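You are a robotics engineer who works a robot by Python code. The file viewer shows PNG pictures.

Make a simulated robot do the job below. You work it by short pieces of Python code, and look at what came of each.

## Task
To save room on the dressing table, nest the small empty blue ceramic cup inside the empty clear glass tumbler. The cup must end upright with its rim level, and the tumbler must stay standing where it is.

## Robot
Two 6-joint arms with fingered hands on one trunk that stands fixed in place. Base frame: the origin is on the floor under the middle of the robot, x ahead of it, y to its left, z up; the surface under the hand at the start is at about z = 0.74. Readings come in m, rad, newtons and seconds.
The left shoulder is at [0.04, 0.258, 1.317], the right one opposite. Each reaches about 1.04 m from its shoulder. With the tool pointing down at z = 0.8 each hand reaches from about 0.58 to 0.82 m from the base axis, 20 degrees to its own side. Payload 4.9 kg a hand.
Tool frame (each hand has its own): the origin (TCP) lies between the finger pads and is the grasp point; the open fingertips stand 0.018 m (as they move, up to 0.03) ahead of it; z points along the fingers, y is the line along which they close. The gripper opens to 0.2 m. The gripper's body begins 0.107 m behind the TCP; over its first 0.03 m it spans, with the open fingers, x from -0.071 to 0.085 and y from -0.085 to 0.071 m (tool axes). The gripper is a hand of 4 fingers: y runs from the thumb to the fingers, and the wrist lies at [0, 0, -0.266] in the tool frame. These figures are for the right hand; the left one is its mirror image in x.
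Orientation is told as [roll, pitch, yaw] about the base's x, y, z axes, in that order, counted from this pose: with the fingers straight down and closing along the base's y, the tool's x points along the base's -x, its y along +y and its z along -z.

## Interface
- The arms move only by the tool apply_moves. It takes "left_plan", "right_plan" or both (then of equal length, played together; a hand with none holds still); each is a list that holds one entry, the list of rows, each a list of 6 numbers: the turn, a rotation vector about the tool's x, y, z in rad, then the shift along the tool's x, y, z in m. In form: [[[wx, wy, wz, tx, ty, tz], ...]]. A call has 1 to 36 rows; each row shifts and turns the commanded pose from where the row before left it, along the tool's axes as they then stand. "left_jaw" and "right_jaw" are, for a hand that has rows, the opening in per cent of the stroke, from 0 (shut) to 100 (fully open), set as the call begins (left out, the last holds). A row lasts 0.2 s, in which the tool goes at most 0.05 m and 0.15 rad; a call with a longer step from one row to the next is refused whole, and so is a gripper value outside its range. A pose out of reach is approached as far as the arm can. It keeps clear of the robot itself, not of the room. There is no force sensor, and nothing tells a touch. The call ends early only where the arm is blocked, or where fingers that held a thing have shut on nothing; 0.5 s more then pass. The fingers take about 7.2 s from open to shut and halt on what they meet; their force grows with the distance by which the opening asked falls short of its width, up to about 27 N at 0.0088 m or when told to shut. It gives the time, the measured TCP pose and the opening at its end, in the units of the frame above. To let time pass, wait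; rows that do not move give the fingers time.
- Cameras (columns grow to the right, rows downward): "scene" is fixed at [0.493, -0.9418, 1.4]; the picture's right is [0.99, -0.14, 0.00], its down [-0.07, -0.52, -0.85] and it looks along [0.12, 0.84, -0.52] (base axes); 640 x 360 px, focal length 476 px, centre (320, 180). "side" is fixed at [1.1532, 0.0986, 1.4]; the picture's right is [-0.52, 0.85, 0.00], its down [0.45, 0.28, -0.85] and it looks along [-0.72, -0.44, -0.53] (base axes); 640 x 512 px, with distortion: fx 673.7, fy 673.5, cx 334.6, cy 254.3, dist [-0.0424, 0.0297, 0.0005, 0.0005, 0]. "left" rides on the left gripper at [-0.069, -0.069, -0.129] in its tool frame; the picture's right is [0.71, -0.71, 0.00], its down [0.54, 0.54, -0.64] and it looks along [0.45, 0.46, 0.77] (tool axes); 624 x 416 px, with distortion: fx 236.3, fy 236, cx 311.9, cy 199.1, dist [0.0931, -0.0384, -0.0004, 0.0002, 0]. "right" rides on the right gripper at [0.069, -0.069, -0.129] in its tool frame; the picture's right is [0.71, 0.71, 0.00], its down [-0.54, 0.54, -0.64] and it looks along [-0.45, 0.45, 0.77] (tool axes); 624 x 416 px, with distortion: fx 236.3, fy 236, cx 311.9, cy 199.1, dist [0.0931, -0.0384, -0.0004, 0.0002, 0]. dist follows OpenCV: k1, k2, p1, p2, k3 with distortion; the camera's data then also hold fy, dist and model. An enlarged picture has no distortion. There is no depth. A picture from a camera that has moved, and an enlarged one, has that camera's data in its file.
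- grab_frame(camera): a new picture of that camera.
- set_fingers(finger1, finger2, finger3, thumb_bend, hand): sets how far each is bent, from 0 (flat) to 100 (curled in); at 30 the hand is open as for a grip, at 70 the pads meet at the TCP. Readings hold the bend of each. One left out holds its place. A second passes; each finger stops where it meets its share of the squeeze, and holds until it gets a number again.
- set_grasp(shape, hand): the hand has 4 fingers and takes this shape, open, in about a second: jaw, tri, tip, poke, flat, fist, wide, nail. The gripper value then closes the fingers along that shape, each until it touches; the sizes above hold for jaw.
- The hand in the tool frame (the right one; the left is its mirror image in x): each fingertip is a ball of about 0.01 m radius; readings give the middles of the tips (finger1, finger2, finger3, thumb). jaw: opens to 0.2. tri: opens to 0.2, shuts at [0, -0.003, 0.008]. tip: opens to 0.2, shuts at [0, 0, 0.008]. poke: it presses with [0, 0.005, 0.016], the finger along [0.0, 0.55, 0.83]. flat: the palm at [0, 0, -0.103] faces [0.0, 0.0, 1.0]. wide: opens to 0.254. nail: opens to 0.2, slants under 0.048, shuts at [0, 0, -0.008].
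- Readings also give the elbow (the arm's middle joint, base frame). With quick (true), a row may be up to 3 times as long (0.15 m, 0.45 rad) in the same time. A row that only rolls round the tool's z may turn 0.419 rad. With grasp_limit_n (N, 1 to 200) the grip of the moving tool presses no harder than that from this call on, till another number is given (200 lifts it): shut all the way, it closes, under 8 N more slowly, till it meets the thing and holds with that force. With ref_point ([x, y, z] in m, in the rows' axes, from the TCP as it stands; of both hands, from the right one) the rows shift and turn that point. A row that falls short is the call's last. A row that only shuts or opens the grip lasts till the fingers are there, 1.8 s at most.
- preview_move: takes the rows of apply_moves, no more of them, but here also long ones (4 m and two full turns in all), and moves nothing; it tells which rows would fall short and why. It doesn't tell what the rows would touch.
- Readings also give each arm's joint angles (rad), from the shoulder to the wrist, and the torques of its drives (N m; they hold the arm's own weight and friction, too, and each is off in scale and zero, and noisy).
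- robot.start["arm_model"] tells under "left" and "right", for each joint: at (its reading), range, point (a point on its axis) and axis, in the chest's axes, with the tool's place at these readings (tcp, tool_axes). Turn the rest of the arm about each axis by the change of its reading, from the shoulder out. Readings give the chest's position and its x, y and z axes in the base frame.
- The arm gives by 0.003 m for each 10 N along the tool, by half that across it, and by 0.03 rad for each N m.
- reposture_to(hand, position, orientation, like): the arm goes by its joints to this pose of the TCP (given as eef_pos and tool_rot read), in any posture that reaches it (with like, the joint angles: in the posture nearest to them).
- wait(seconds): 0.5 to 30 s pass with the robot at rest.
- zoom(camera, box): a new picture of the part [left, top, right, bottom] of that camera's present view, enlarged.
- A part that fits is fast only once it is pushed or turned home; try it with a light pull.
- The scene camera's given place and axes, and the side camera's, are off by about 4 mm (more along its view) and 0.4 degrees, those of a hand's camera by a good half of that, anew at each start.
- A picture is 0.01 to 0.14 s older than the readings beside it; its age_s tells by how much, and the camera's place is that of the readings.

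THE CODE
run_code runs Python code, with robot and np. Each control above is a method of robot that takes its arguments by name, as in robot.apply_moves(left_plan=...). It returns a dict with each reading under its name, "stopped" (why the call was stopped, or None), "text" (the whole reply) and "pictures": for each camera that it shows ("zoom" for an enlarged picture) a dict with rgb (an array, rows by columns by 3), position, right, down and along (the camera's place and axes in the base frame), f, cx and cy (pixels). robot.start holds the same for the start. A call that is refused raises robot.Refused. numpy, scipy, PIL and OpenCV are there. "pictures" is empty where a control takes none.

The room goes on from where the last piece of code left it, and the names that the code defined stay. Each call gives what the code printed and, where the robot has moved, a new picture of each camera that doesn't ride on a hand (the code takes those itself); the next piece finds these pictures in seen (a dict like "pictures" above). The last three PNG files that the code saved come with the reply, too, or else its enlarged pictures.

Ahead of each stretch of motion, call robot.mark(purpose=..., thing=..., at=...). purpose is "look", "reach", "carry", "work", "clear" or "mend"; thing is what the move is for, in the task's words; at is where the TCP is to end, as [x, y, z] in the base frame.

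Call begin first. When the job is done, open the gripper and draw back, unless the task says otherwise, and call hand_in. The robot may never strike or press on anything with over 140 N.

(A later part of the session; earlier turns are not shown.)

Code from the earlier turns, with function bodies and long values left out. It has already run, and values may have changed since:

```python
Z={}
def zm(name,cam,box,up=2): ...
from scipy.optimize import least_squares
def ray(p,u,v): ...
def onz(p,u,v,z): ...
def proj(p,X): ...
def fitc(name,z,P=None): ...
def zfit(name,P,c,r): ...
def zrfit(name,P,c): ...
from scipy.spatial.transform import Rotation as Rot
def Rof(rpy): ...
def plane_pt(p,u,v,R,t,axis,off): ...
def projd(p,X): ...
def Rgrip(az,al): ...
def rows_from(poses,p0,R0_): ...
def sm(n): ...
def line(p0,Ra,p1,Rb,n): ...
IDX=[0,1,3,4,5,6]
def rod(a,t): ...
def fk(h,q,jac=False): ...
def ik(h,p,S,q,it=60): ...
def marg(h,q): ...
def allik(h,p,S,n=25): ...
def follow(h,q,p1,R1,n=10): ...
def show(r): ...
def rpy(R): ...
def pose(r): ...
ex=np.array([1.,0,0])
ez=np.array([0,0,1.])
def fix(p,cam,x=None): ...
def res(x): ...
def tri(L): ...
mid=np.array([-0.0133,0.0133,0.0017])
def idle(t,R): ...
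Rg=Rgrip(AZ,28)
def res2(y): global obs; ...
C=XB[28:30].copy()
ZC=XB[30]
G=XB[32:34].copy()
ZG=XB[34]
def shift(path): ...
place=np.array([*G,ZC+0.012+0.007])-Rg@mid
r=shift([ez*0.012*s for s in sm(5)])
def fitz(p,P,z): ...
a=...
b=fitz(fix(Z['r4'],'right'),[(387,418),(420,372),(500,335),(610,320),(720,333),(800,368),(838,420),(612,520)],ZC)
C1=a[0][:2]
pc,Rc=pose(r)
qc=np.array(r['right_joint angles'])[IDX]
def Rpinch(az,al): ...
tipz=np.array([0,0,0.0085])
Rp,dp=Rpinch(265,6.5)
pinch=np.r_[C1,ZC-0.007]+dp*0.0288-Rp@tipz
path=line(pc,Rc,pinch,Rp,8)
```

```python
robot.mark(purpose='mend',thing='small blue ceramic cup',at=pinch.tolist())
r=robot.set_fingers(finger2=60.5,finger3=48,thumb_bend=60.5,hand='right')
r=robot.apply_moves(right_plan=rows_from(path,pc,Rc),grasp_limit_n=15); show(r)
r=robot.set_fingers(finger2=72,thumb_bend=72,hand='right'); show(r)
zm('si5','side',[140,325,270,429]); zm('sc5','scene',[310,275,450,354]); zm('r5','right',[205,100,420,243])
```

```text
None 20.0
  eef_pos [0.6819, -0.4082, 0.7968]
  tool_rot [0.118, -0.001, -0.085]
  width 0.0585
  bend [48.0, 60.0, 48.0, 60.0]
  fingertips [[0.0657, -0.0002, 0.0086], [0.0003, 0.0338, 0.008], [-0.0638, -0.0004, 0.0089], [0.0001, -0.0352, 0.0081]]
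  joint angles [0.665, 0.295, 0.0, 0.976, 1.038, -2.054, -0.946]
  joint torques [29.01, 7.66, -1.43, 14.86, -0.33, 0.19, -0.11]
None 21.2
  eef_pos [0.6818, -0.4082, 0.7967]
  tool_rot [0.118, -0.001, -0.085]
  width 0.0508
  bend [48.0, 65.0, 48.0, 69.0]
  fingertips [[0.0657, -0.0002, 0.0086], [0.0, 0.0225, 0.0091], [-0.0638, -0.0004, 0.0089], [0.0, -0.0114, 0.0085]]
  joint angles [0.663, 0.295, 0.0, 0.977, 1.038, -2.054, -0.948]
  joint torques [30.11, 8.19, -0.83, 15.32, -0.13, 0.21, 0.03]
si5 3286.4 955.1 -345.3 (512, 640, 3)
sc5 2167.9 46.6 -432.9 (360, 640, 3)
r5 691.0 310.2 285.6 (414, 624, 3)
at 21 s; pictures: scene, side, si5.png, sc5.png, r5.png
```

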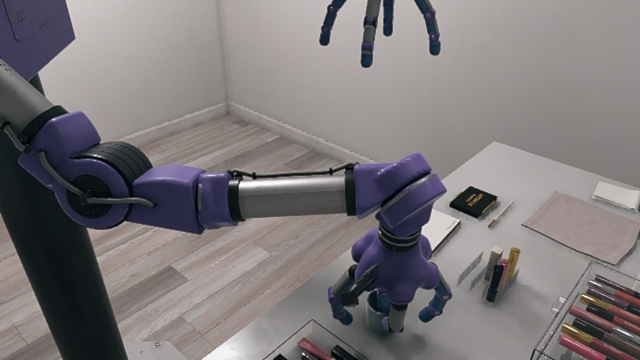

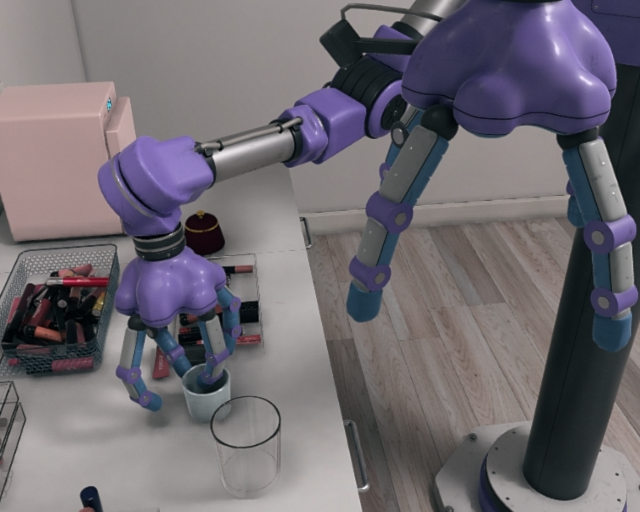

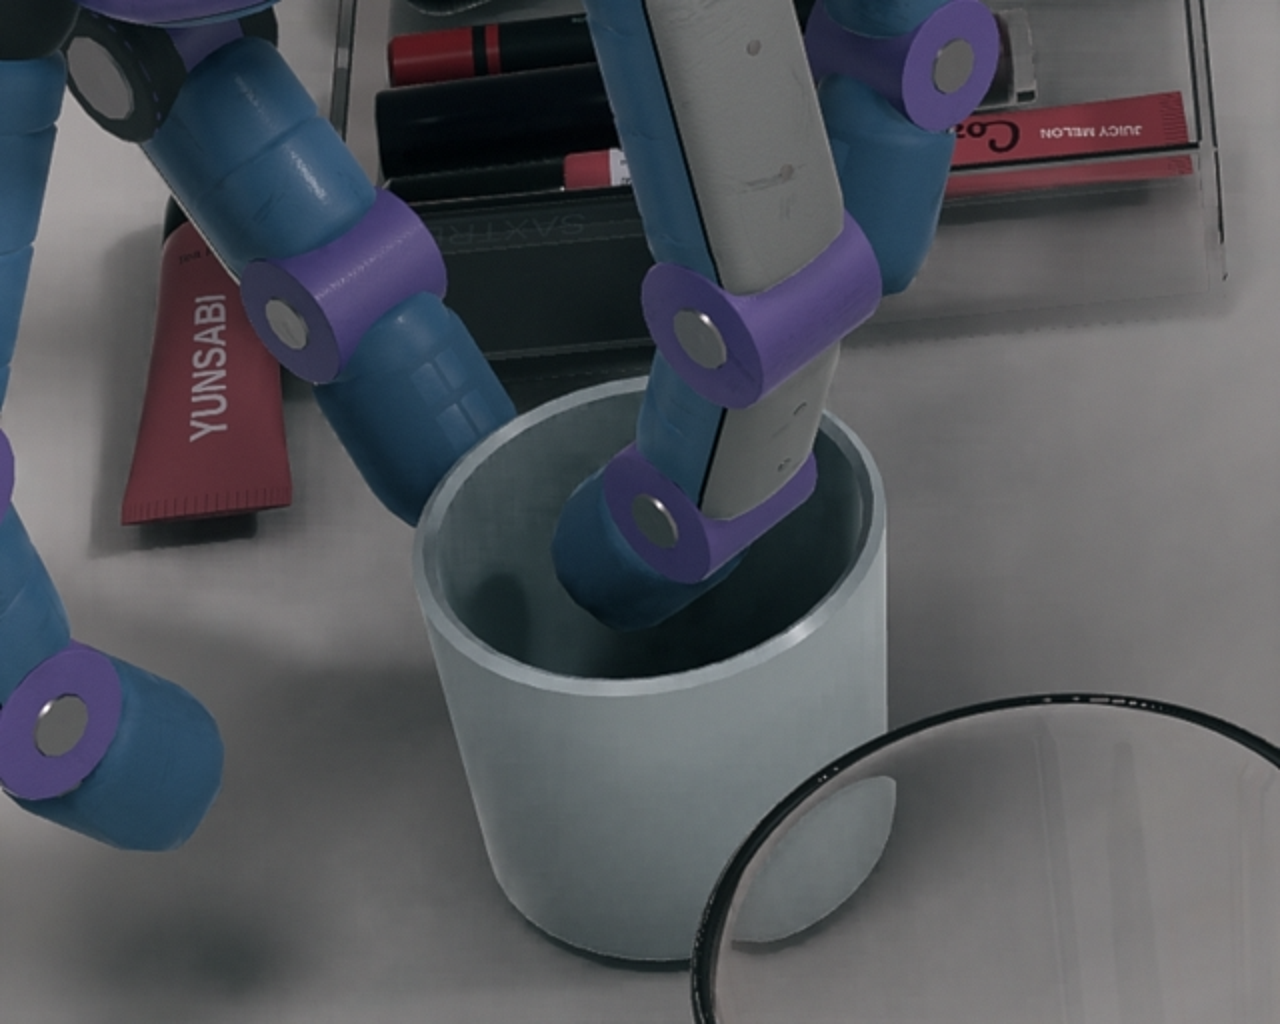

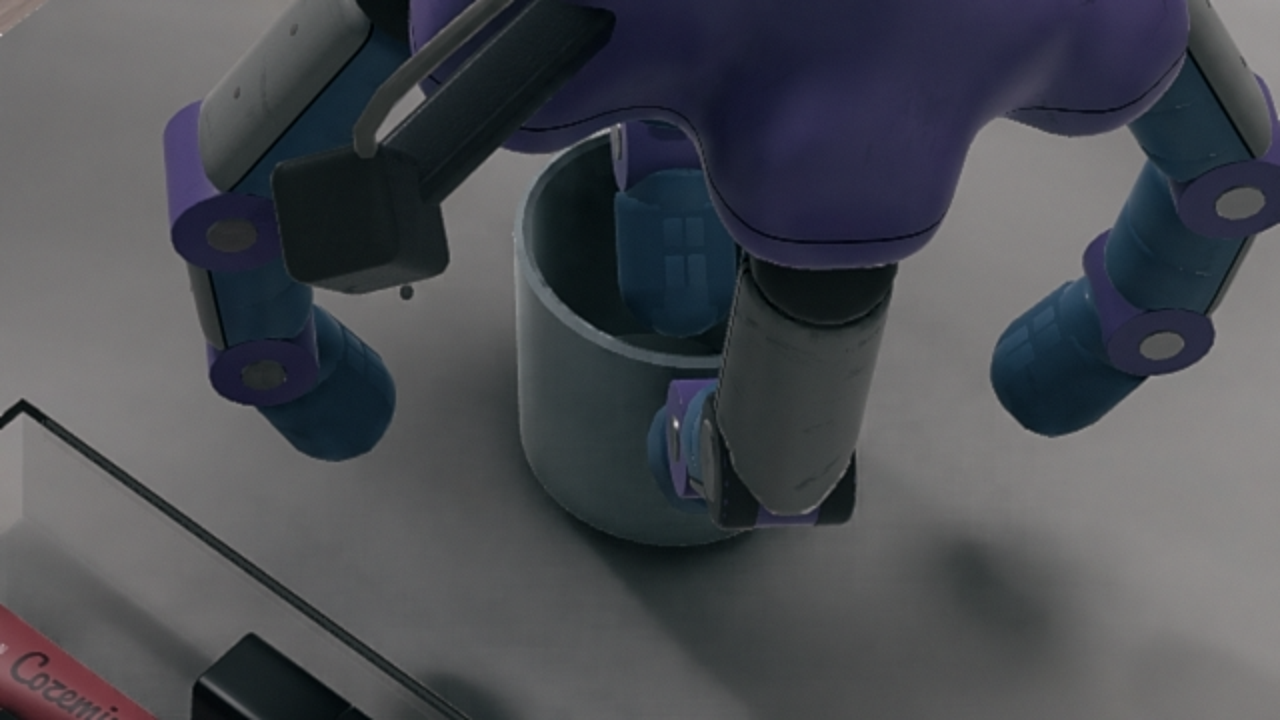

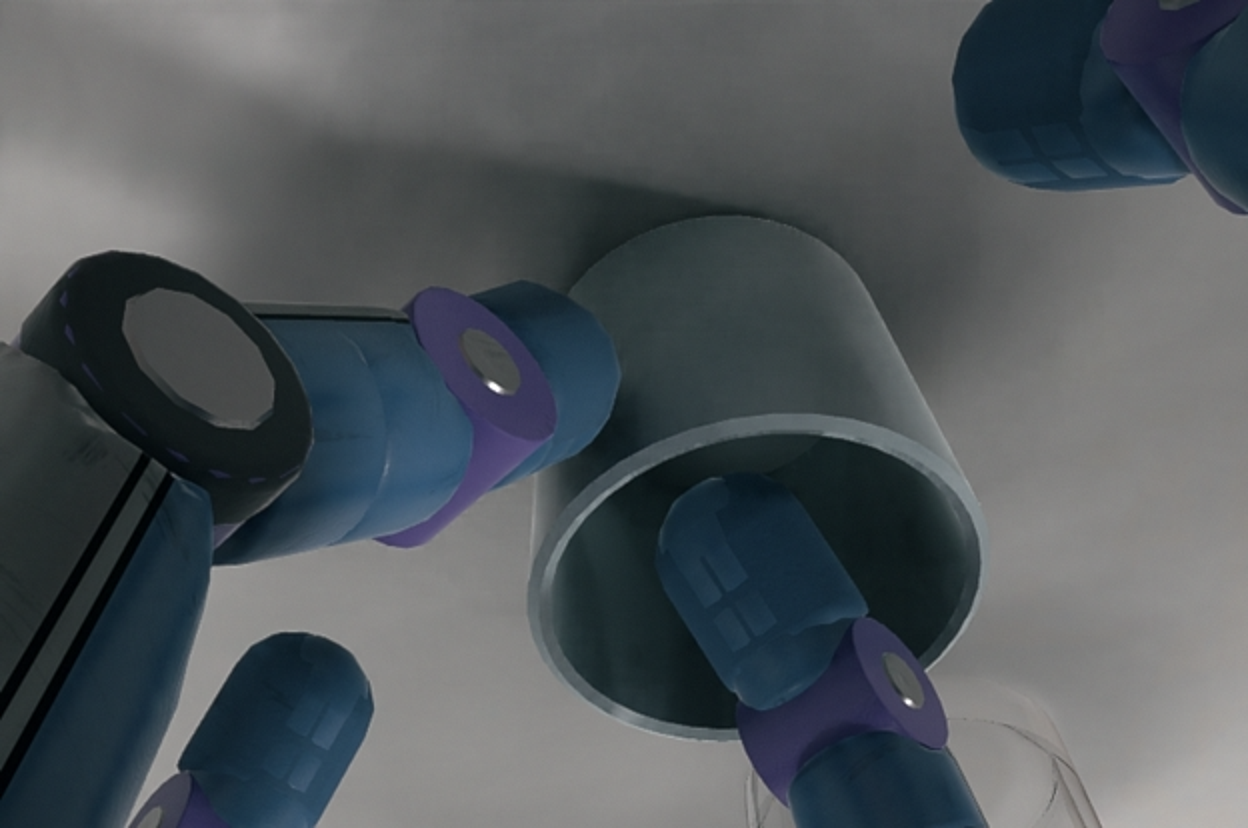

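```python
r=robot.wait(seconds=1.0); show(r)
zm('si5','side',[140,325,270,429]); zm('r5','right',[205,100,420,243])
```

```text
None 22.2
  eef_pos [0.6818, -0.4083, 0.7966]
  tool_rot [0.118, -0.001, -0.085]
  width 0.0505
  bend [48.0, 70.0, 48.0, 70.0]
  fingertips [[0.0657, -0.0002, 0.0086], [-0.0001, 0.0111, 0.0075], [-0.0638, -0.0004, 0.0089], [0.0003, -0.011, 0.007]]
  joint angles [0.663, 0.295, 0.0, 0.977, 1.038, -2.053, -0.948]
  joint torques [29.57, 8.06, -1.38, 15.26, -0.04, 0.12, 0.06]
si5 3286.4 955.1 -345.3 (512, 640, 3)
r5 691.0 310.2 285.6 (414, 624, 3)
at 22 s; pictures: scene, side, si5.png, r5.png
```

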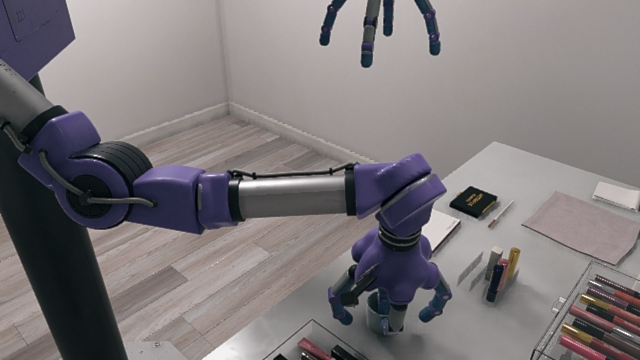

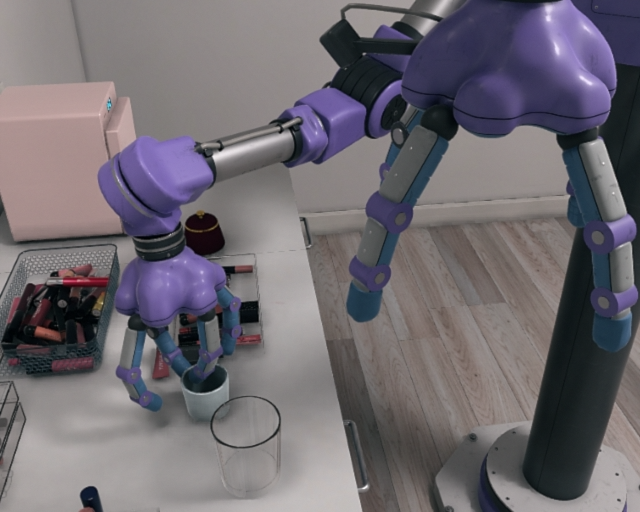

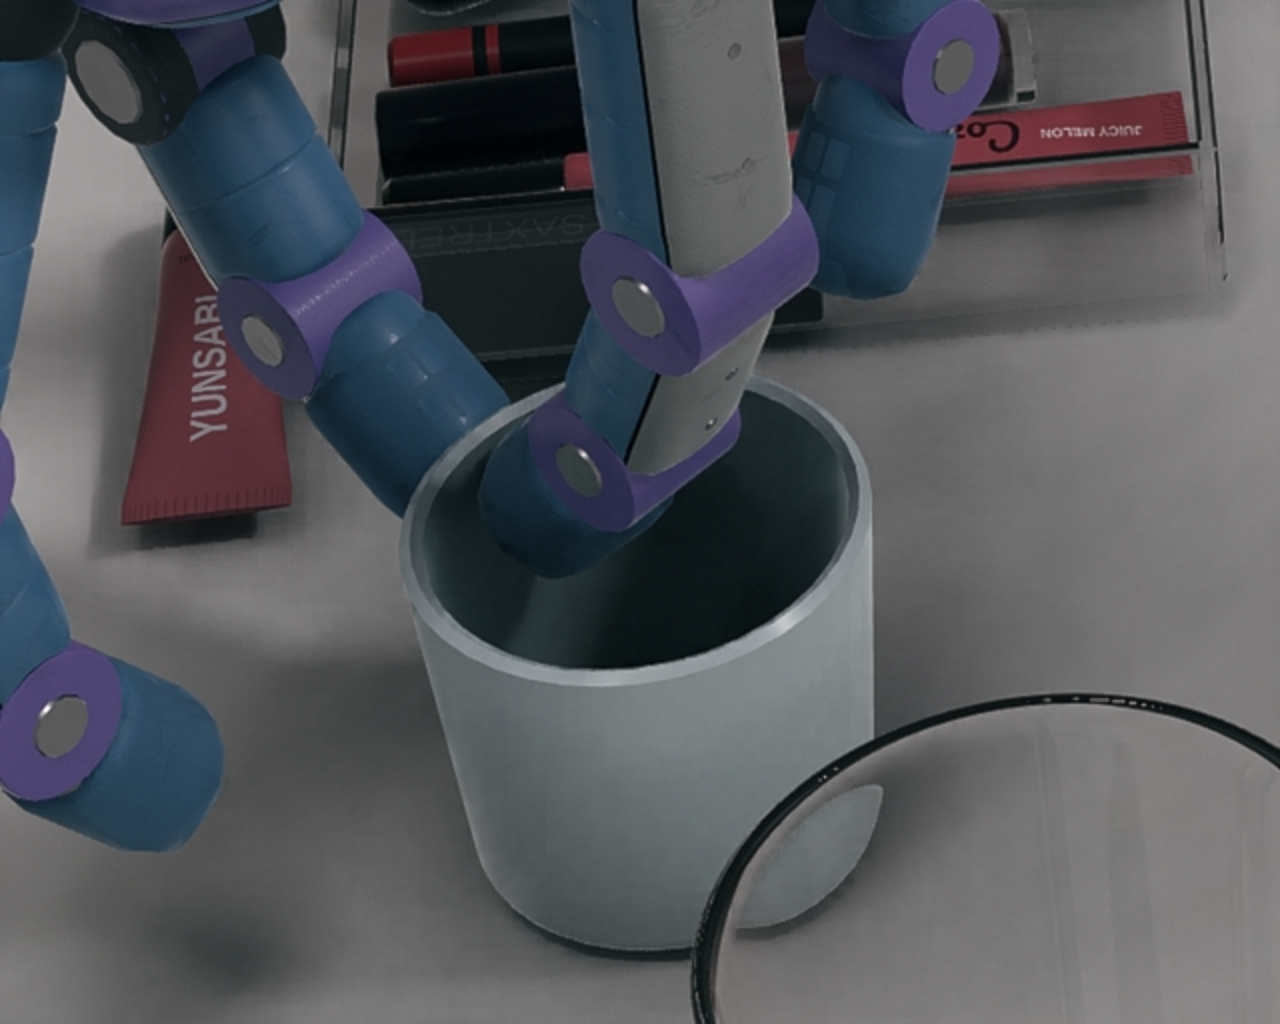

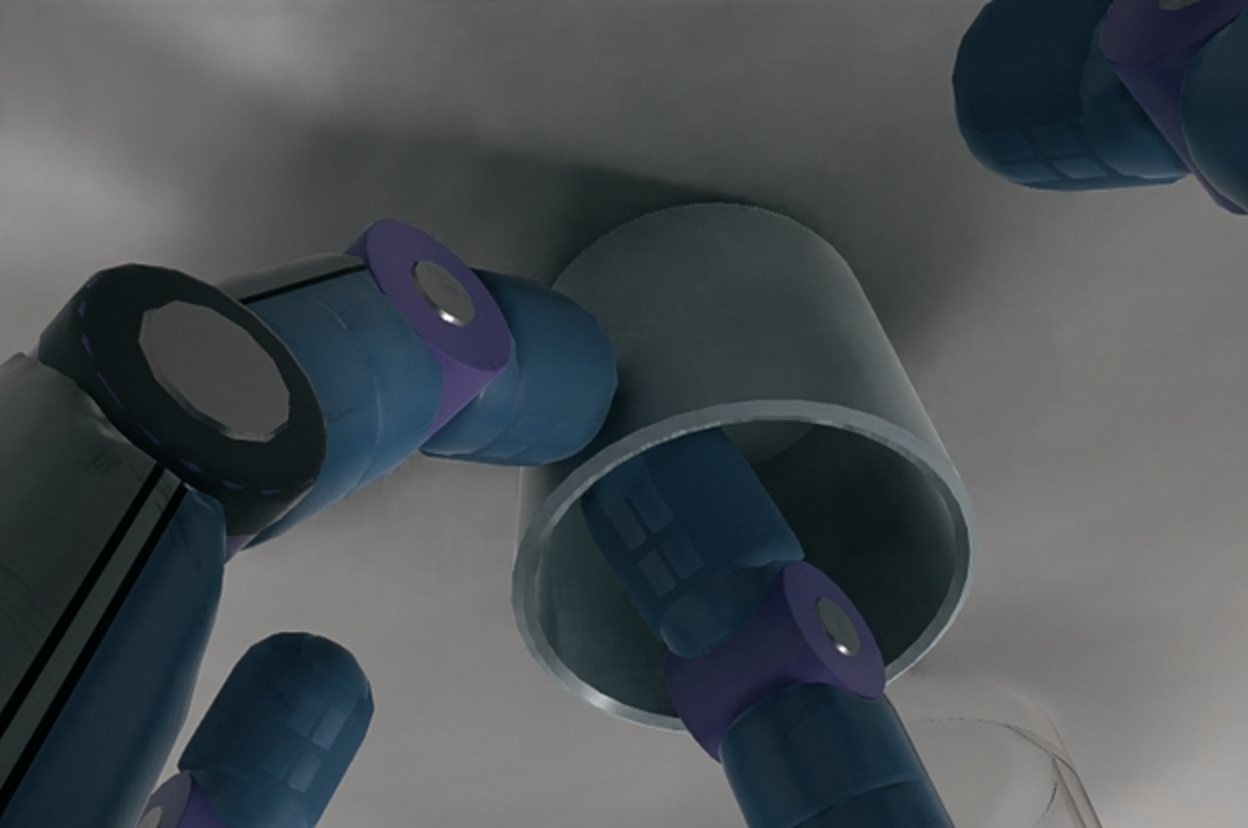

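```python
place=np.r_[G,ZC+0.012-0.007]+dp*0.035-Rp@tipz
robot.mark(purpose='carry',thing='small blue ceramic cup',at=place.tolist())
def shift(path,**k):
    return robot.apply_moves(right_plan=rows_from([(np.array(q),Rp) for q in path],np.zeros(3),Rp),**k)
r5=r
r=shift([ez*0.015*s for s in sm(5)]); show(r)
zm('si6','side',[140,325,270,429]); zm('sc6','scene',[310,275,450,354]); zm('r6','right',[205,100,420,243])
```

```text
None 23.7
  eef_pos [0.6821, -0.4089, 0.8102]
  tool_rot [0.114, 0.001, -0.086]
  width 0.0499
  bend [48.0, 70.0, 48.0, 75.0]
  fingertips [[0.0657, -0.0002, 0.0086], [-0.0001, 0.0111, 0.0075], [-0.0638, -0.0004, 0.0089], [-0.0008, -0.0073, 0.0073]]
  joint angles [0.668, 0.298, 0.0, 1.005, 1.068, -2.1, -0.913]
  joint torques [30.24, 7.98, -1.26, 15.31, -0.12, 0.12, -0.09]
si6 3286.4 955.1 -345.3 (512, 640, 3)
sc6 2167.9 46.6 -432.9 (360, 640, 3)
r6 691.0 310.2 285.6 (414, 624, 3)
at 24 s; pictures: scene, side, si6.png, sc6.png, r6.png
```

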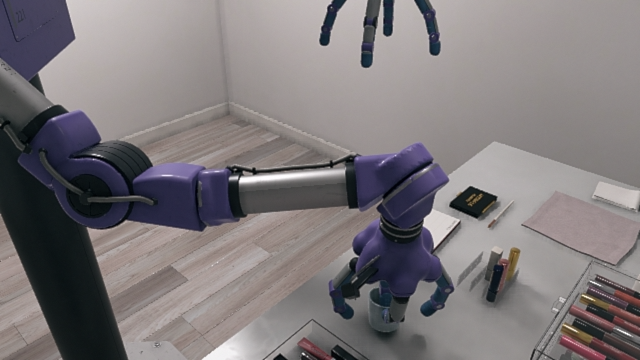

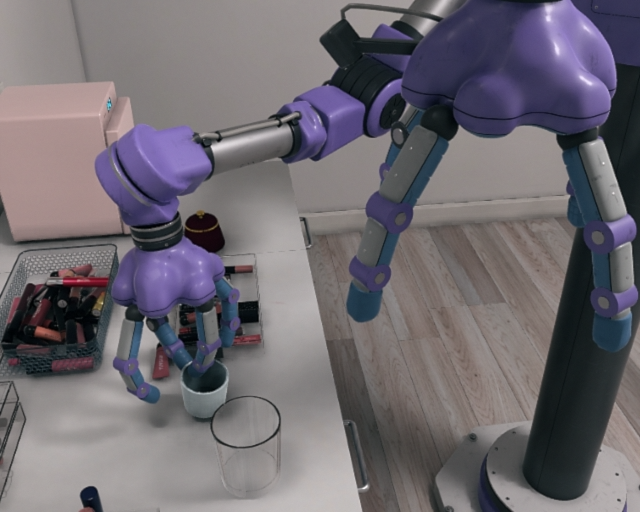

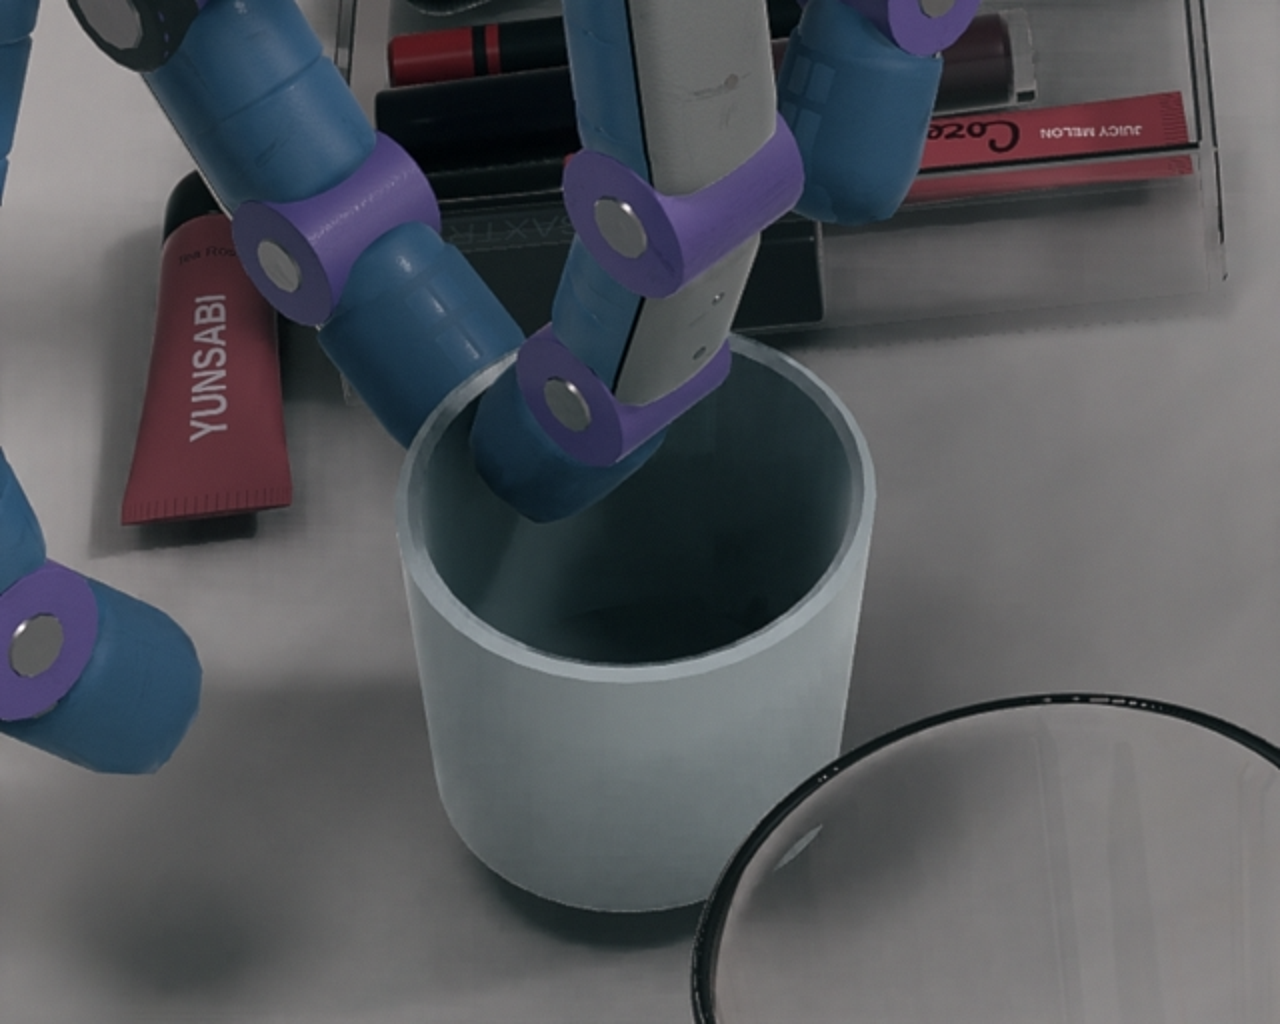

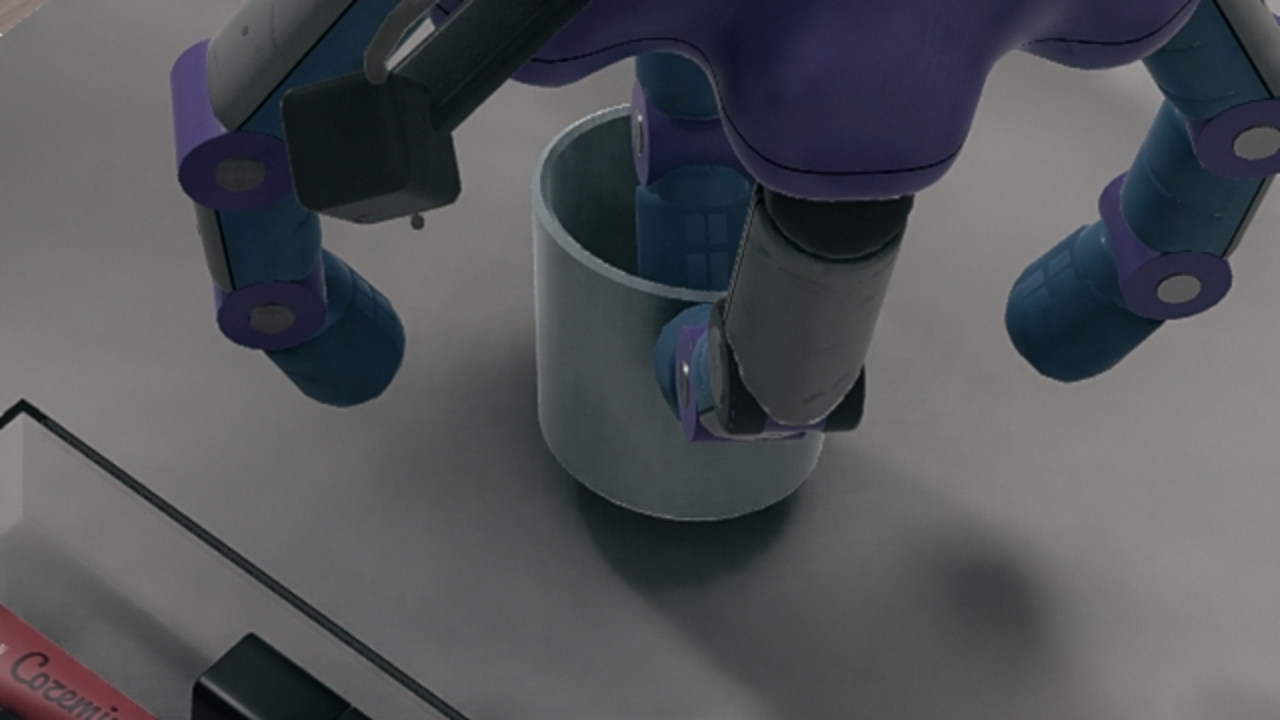

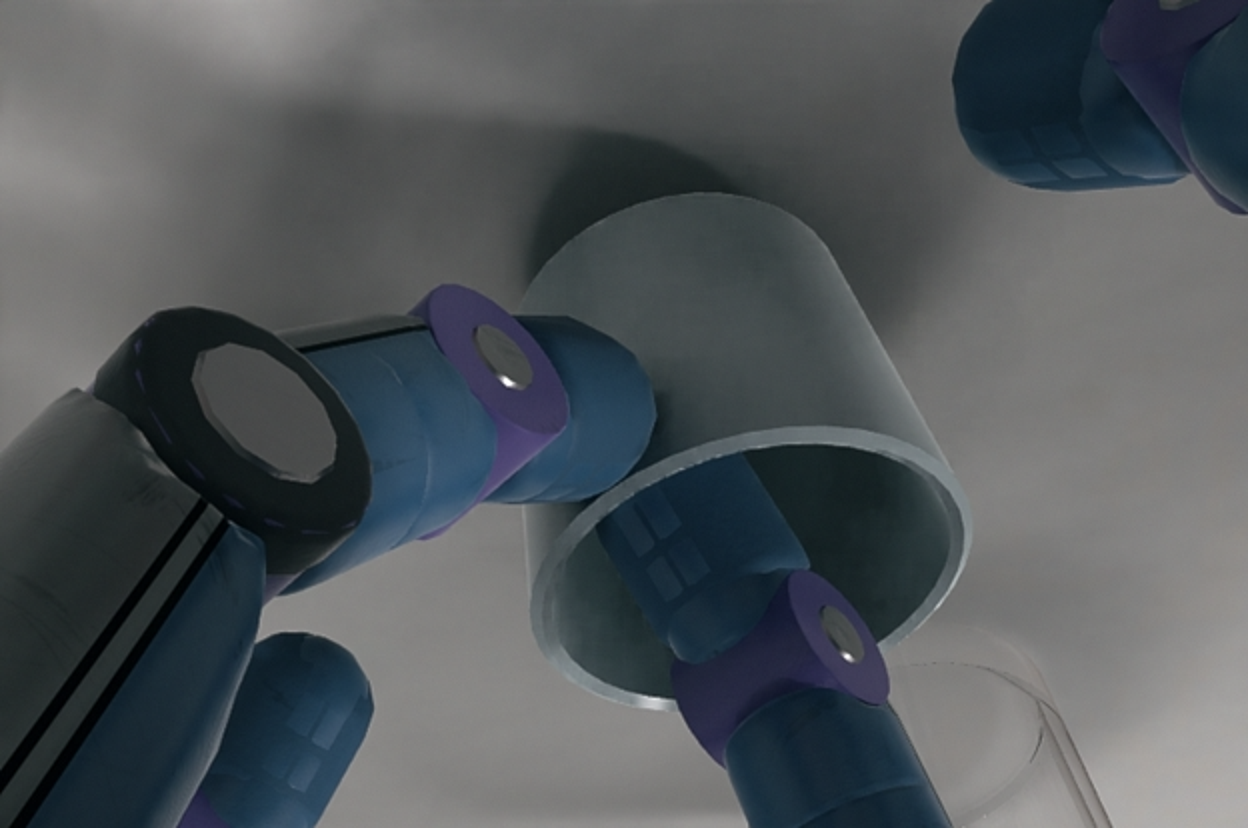

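```python
def cupfit(data,x0):
    def f(x):
        n=np.array([x[3],x[4],1]); n/=np.linalg.norm(n); o=[]
        for p,kind,P in data:
            c,rad=(x[:3],0.0309) if kind=='rim' else (x[:3]-0.0515*n,0.0271)
            e1=np.cross(n,ex); e1/=np.linalg.norm(e1); e2=np.cross(n,e1); th=np.linspace(0,2*np.pi,1440)
            U=proj(p,c+rad*(np.cos(th)[:,None]*e1+np.sin(th)[:,None]*e2)); k=np.linalg.norm(c-p['position'])/p['f']
            for u,v in P:
                D=U-[u/2,v/2]; i=np.argmin((D**2).sum(1)); j=i+1 if i<1439 else 1; T=U[j]-U[i]; T/=np.linalg.norm(T)
                o.append((D[i,0]*T[1]-D[i,1]*T[0])*k*1000)
        return np.array(o)
    s=least_squares(f,x0,x_scale=[.001]*3+[.02]*2,diff_step=None); n=np.r_[s.x[3:],1]; n/=np.linalg.norm(n)
    print('rim',s.x[:3],'axis',n,'tilt',np.degrees(np.arccos(n[2])).round(1),'rms',np.sqrt((s.fun**2).mean()).round(2)); return s.x[:3],n
a=fix(Z['si6'],'side'); b=fix(Z['sc6'],'scene'); c=fix(Z['r6'],'right')
Da=[(a,'rim',[(397,500),(410,445),(450,392),(405,560),(450,625),(530,670),(615,682),(710,668),(800,620),(860,550),(876,490),(855,415),(790,355)]),(a,'base',[(450,825),(490,870),(550,900),(620,912),(690,905)])]
Db=[(b,'rim',[(532,195),(545,150),(580,120),(620,105),(560,250),(620,287),(700,302)]),(b,'base',[(545,440),(580,482),(640,512),(700,520),(760,508),(805,478)])]
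Dc=[(c,'rim',[(531,615),(550,550),(620,485),(720,440),(810,426),(900,441),(955,480),(972,530),(955,590),(905,640),(660,710),(600,698),(550,665)]),(c,'base',[(540,272),(580,232),(640,202),(705,192),(770,203),(820,240)])]
pc,Rc=pose(r)
for D in (Da+Db,Dc,Da+Db+Dc):
    rim,n=cupfit(D,np.r_[C1,0.803,0.01,0.1]); print('   tool',Rc.T@(rim-pc),Rc.T@n)
```

```text
rim [ 0.6888 -0.3765  0.8034] axis [0.0299 0.141  0.9896] tilt 8.3 rms 0.28
   tool [-0.0039  0.0319  0.0105] [-0.0167  0.2547 -0.9669]
rim [ 0.6878 -0.3758  0.8039] axis [0.032  0.1534 0.9876] tilt 9.0 rms 0.18
   tool [-0.0028  0.0325  0.0101] [-0.0177  0.2669 -0.9636]
rim [ 0.6885 -0.3761  0.8034] axis [0.0313 0.147  0.9886] tilt 8.6 rms 0.46
   tool [-0.0036  0.0322  0.0106] [-0.0176  0.2607 -0.9653]
at 24 s; pictures: none, as the robot has not moved
```

```python
cin=Rc.T@(rim-pc); nin=Rc.T@n
w=np.cross(n,ez); w=w/np.linalg.norm(w)*np.radians(9.5)
Rn=Rot.from_rotvec(w).as_matrix()@Rc
B=np.array([rim,rim+[0,0,0.125],np.r_[G*0.85+rim[:2]*0.15,0.925],np.r_[G,0.897]])
path=[]
for s in sm(20):
    x=(1-s)**3*B[0]+3*s*(1-s)**2*B[1]+3*s*s*(1-s)*B[2]+s**3*B[3]
    R=Rot.from_rotvec(w*min(1,s*1.3)).as_matrix()@Rc; path.append((x-R@cin,R))
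    print(round(np.hypot(*(x[:2]-G))-0.071,3),round(x[2]-0.056-ZG,3),end=' | ')
r=robot.apply_moves(right_plan=rows_from(path,pc,Rc)); print(); show(r)
Rp=Rn
zm('si7','side',[165,345,315,465]); zm('sc7','scene',[325,190,485,280]); zm('r7','right',[205,90,435,243])
```

```text
0.053 -0.081 | 0.052 -0.074 | 0.052 -0.062 | 0.049 -0.049 | 0.046 -0.034 | 0.04 -0.02 | 0.032 -0.006 | 0.022 0.005 | 0.01 0.014 | -0.002 0.02 | -0.015 0.024 | -0.028 0.026 | -0.039 0.025 | -0.049 0.024 | -0.057 0.021 | -0.063 0.018 | -0.067 0.015 | -0.069 0.012 | -0.071 0.011 | -0.071 0.01 | 
None 28.1
  eef_pos [0.7364, -0.2967, 0.8982]
  tool_rot [0.281, -0.025, -0.087]
  width 0.0499
  bend [48.0, 70.0, 48.0, 75.0]
  fingertips [[0.0657, -0.0002, 0.0086], [-0.0001, 0.0111, 0.0075], [-0.0638, -0.0004, 0.0089], [-0.0008, -0.0073, 0.0073]]
  joint angles [0.826, 0.182, 0.0, 0.976, 1.21, -2.227, -0.733]
  joint torques [33.29, 4.07, -0.48, 15.62, 0.16, 0.45, -0.06]
si7 2843.9 721.7 -383.2 (512, 640, 3)
sc7 1903.0 -20.0 -40.0 (360, 640, 3)
r7 647.1 291.0 293.8 (414, 624, 3)
at 28 s; pictures: scene, side, si7.png, sc7.png, r7.png
```

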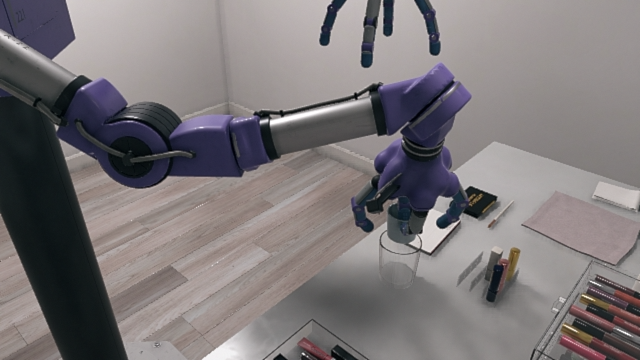

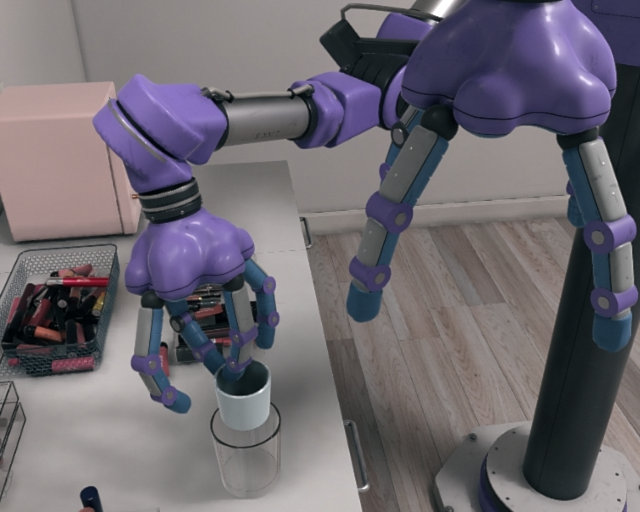

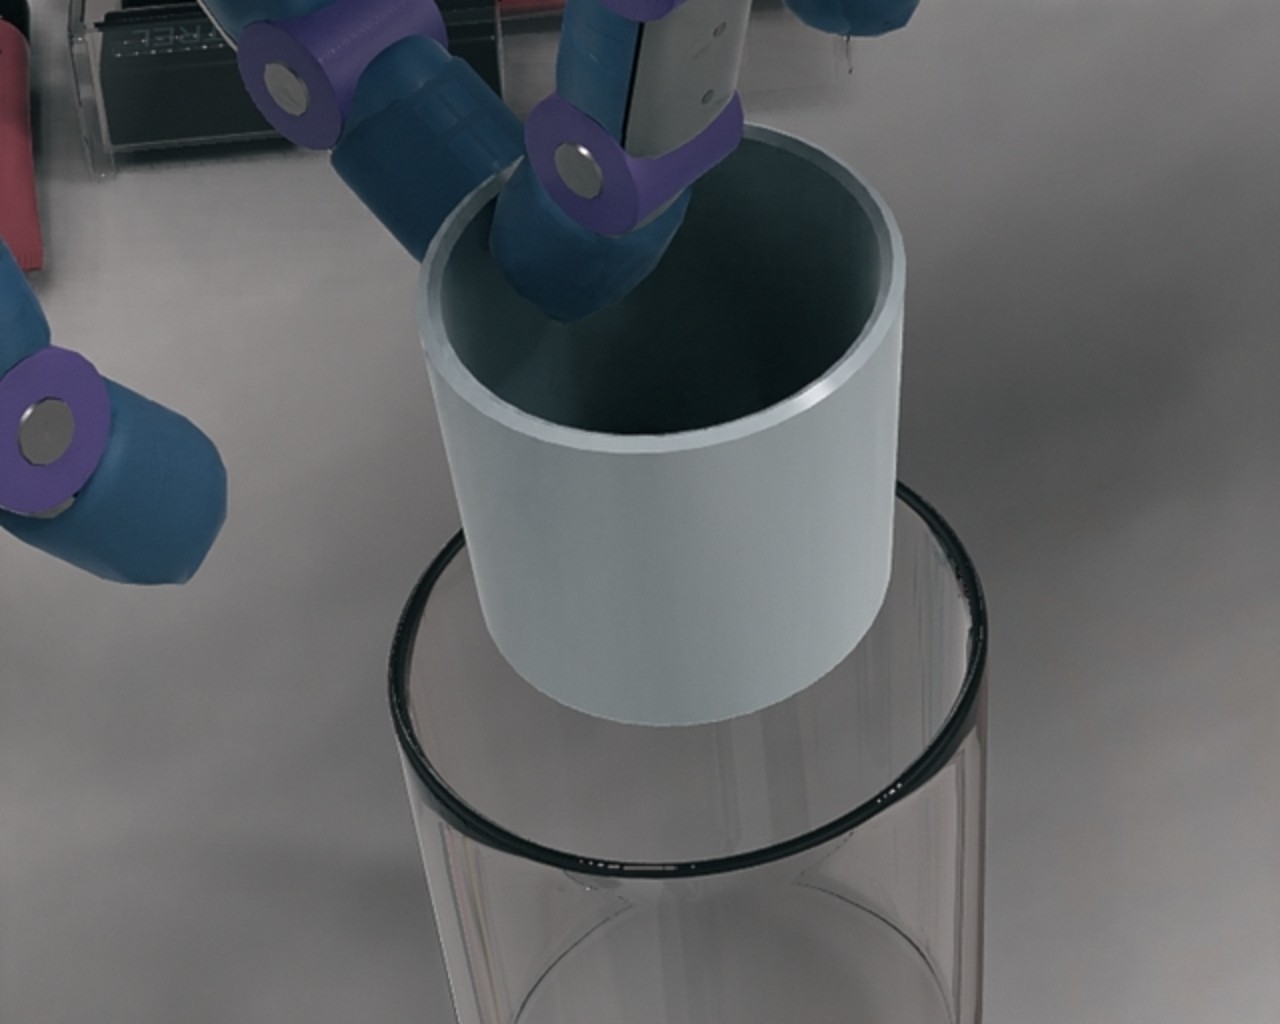

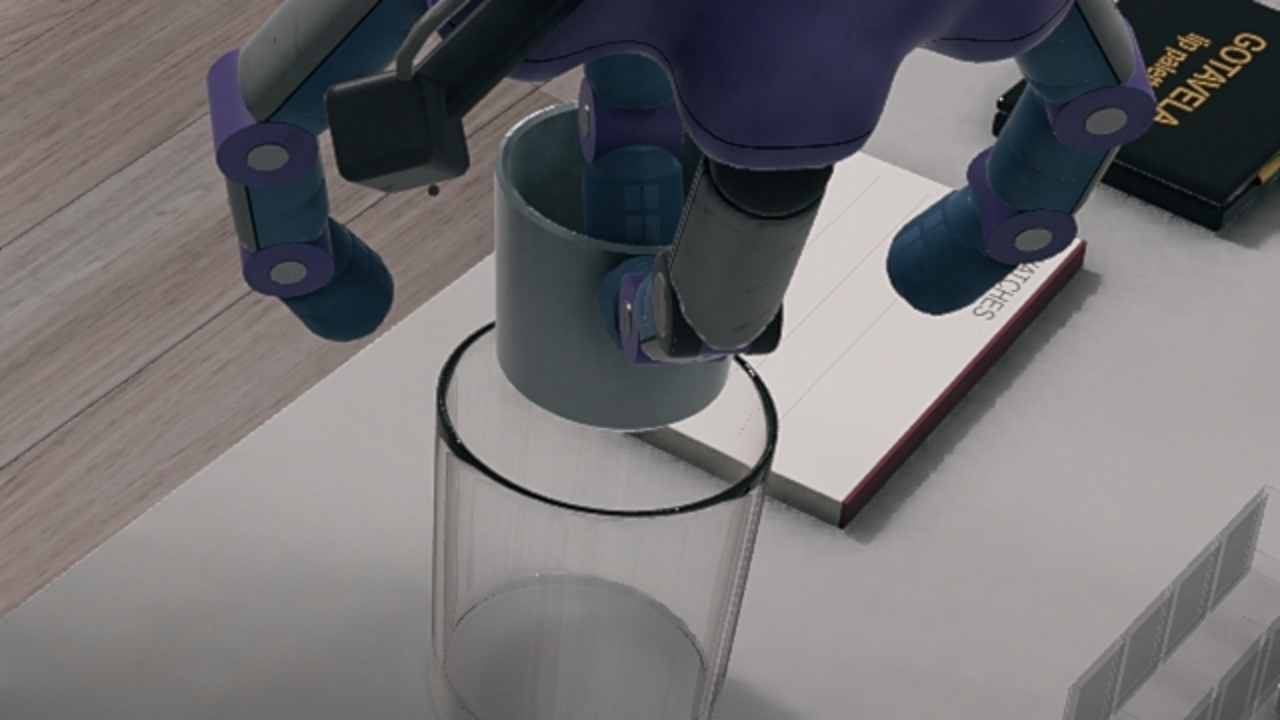

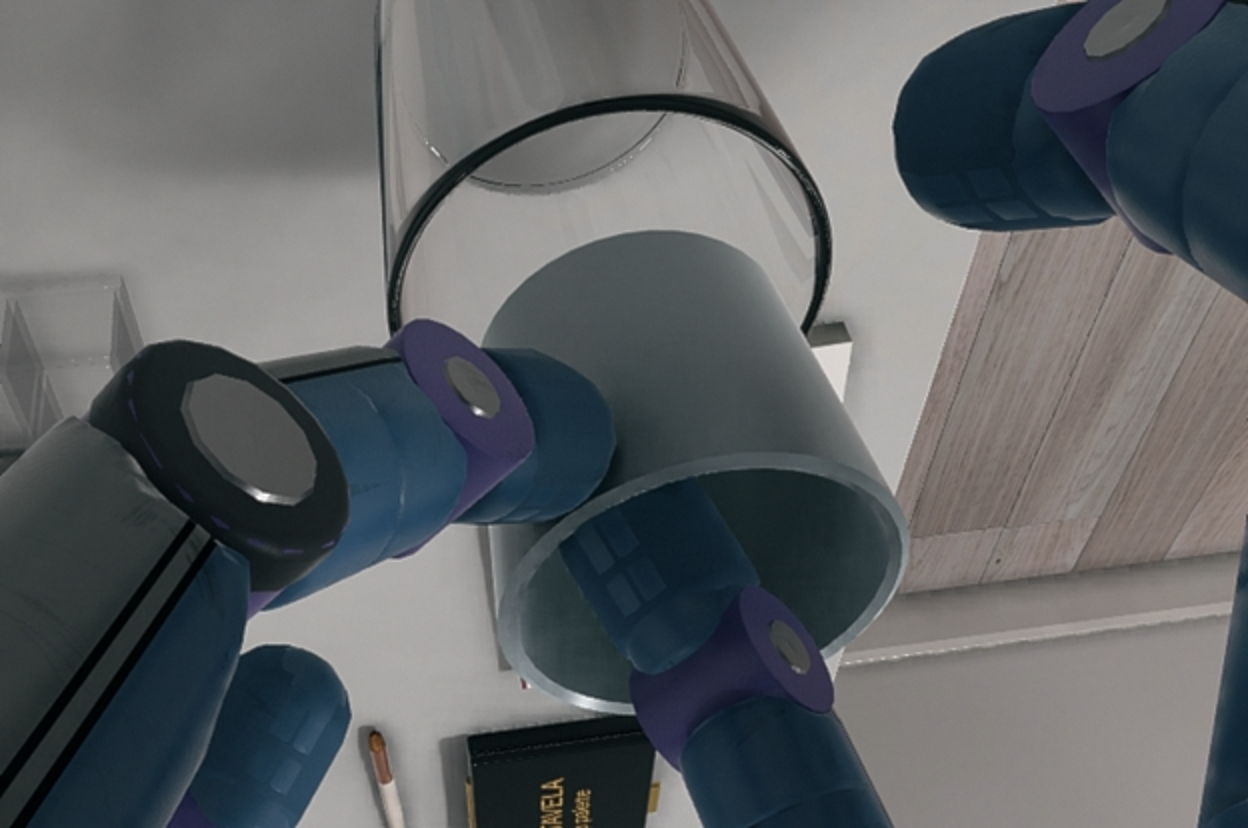

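```python
a=fix(Z['si7'],'side'); b=fix(Z['sc7'],'scene'); c=fix(Z['r7'],'right')
Da=[(a,'rim',[(418,310),(430,245),(470,195),(432,365),(480,415),(560,445),(635,453),(730,440),(820,402),(885,335),(906,268),(885,200),(820,148),(760,126)]),(a,'base',[(492,645),(530,685),(590,714),(665,726),(750,713),(830,672),(880,612)])]
Db=[(b,'rim',[(495,172),(507,135),(540,111),(575,102),(520,215),(580,245),(640,255)]),(b,'base',[(503,375),(535,403),(580,423),(630,430),(680,420),(718,395)])]
Dc=[(c,'rim',[(497,630),(515,570),(580,508),(680,464),(760,452),(840,464),(892,500),(909,545),(895,600),(845,648),(620,714),(560,704),(515,674)]),(c,'base',[(497,312),(540,268),(600,240),(660,230),(720,240),(768,275)])]
pc,Rc=pose(r)
for D in (Dc,Da+Db):
    rim,n=cupfit(D,np.r_[G,0.897,0.01,0.01]); print('   tool',Rc.T@(rim-pc),Rc.T@n)
print(G,ZG,fitz(c,[(387,315),(400,230),(450,168),(540,115),(655,93),(740,107),(805,165),(832,255),(822,305)],ZG))
print('thumb',pc+Rc@np.array(r['right_fingertips'][3])-rim,'f2',pc+Rc@np.array(r['right_fingertips'][1])-rim)
print('thumb vis',tri([(c,530,437),(b,648,305)])-rim, 'f2 vis',tri([(a,572,245),(c,635,545)])-rim)
```

```text
rim [ 0.7424 -0.2639  0.8981] axis [-0.0013  0.0026  1.    ] tilt 0.2 rms 0.17
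   tool [-0.0032  0.0318  0.0094] [-0.0235  0.2796 -0.9598]
rim [ 0.7433 -0.2646  0.8968] axis [-0.0027  0.0017  1.    ] tilt 0.2 rms 0.2
   tool [-0.0041  0.0309  0.0105] [-0.0222  0.2786 -0.9601]
[ 0.7435 -0.2654] 0.8310879541968343 (array([ 0.742 , -0.2651,  0.04  ]), np.float64(0.0005900404592611083))
thumb [-0.0063 -0.0372 -0.0076] f2 [-0.0056 -0.0195 -0.0027]
thumb vis [-0.0056 -0.0347 -0.0101] f2 vis [-0.0017 -0.0149 -0.0022]
at 28 s; pictures: none, as the robot has not moved
```

```python
dw=np.array([np.cos(np.radians(261)),np.sin(np.radians(261)),0])
goal=np.r_[G,ZG+0.0185]+dw*0.0075
D=goal-rim; print(D)
def ss(t): t=np.clip(t,0,1); return t*t*(3-2*t)
r=shift([np.r_[D[:2]*ss((s-0.25)/0.75),D[2]*s] for s in sm(12)]); show(r)
zm('si8','side',[170,365,320,485]); zm('sc8','scene',[325,210,485,300]); zm('r8','right',[205,90,435,243])
```

```text
[-0.0009 -0.0083 -0.0472]
None 30.8
  eef_pos [0.7355, -0.3054, 0.8506]
  tool_rot [0.281, -0.025, -0.087]
  width 0.0499
  bend [48.0, 69.0, 48.0, 75.0]
  fingertips [[0.0657, -0.0002, 0.0086], [-0.0001, 0.0111, 0.0075], [-0.0638, -0.0004, 0.0089], [-0.0008, -0.0073, 0.0073]]
  joint angles [0.808, 0.187, 0.0, 0.883, 1.117, -2.072, -0.871]
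  joint torques [33.14, 4.42, -0.51, 15.22, 0.04, 0.41, -0.01]
si8 2841.9 700.4 -467.6 (512, 640, 3)
sc8 1903.0 -20.0 -120.0 (360, 640, 3)
r8 647.1 291.0 293.8 (414, 624, 3)
at 31 s; pictures: scene, side, si8.png, sc8.png, r8.png
```

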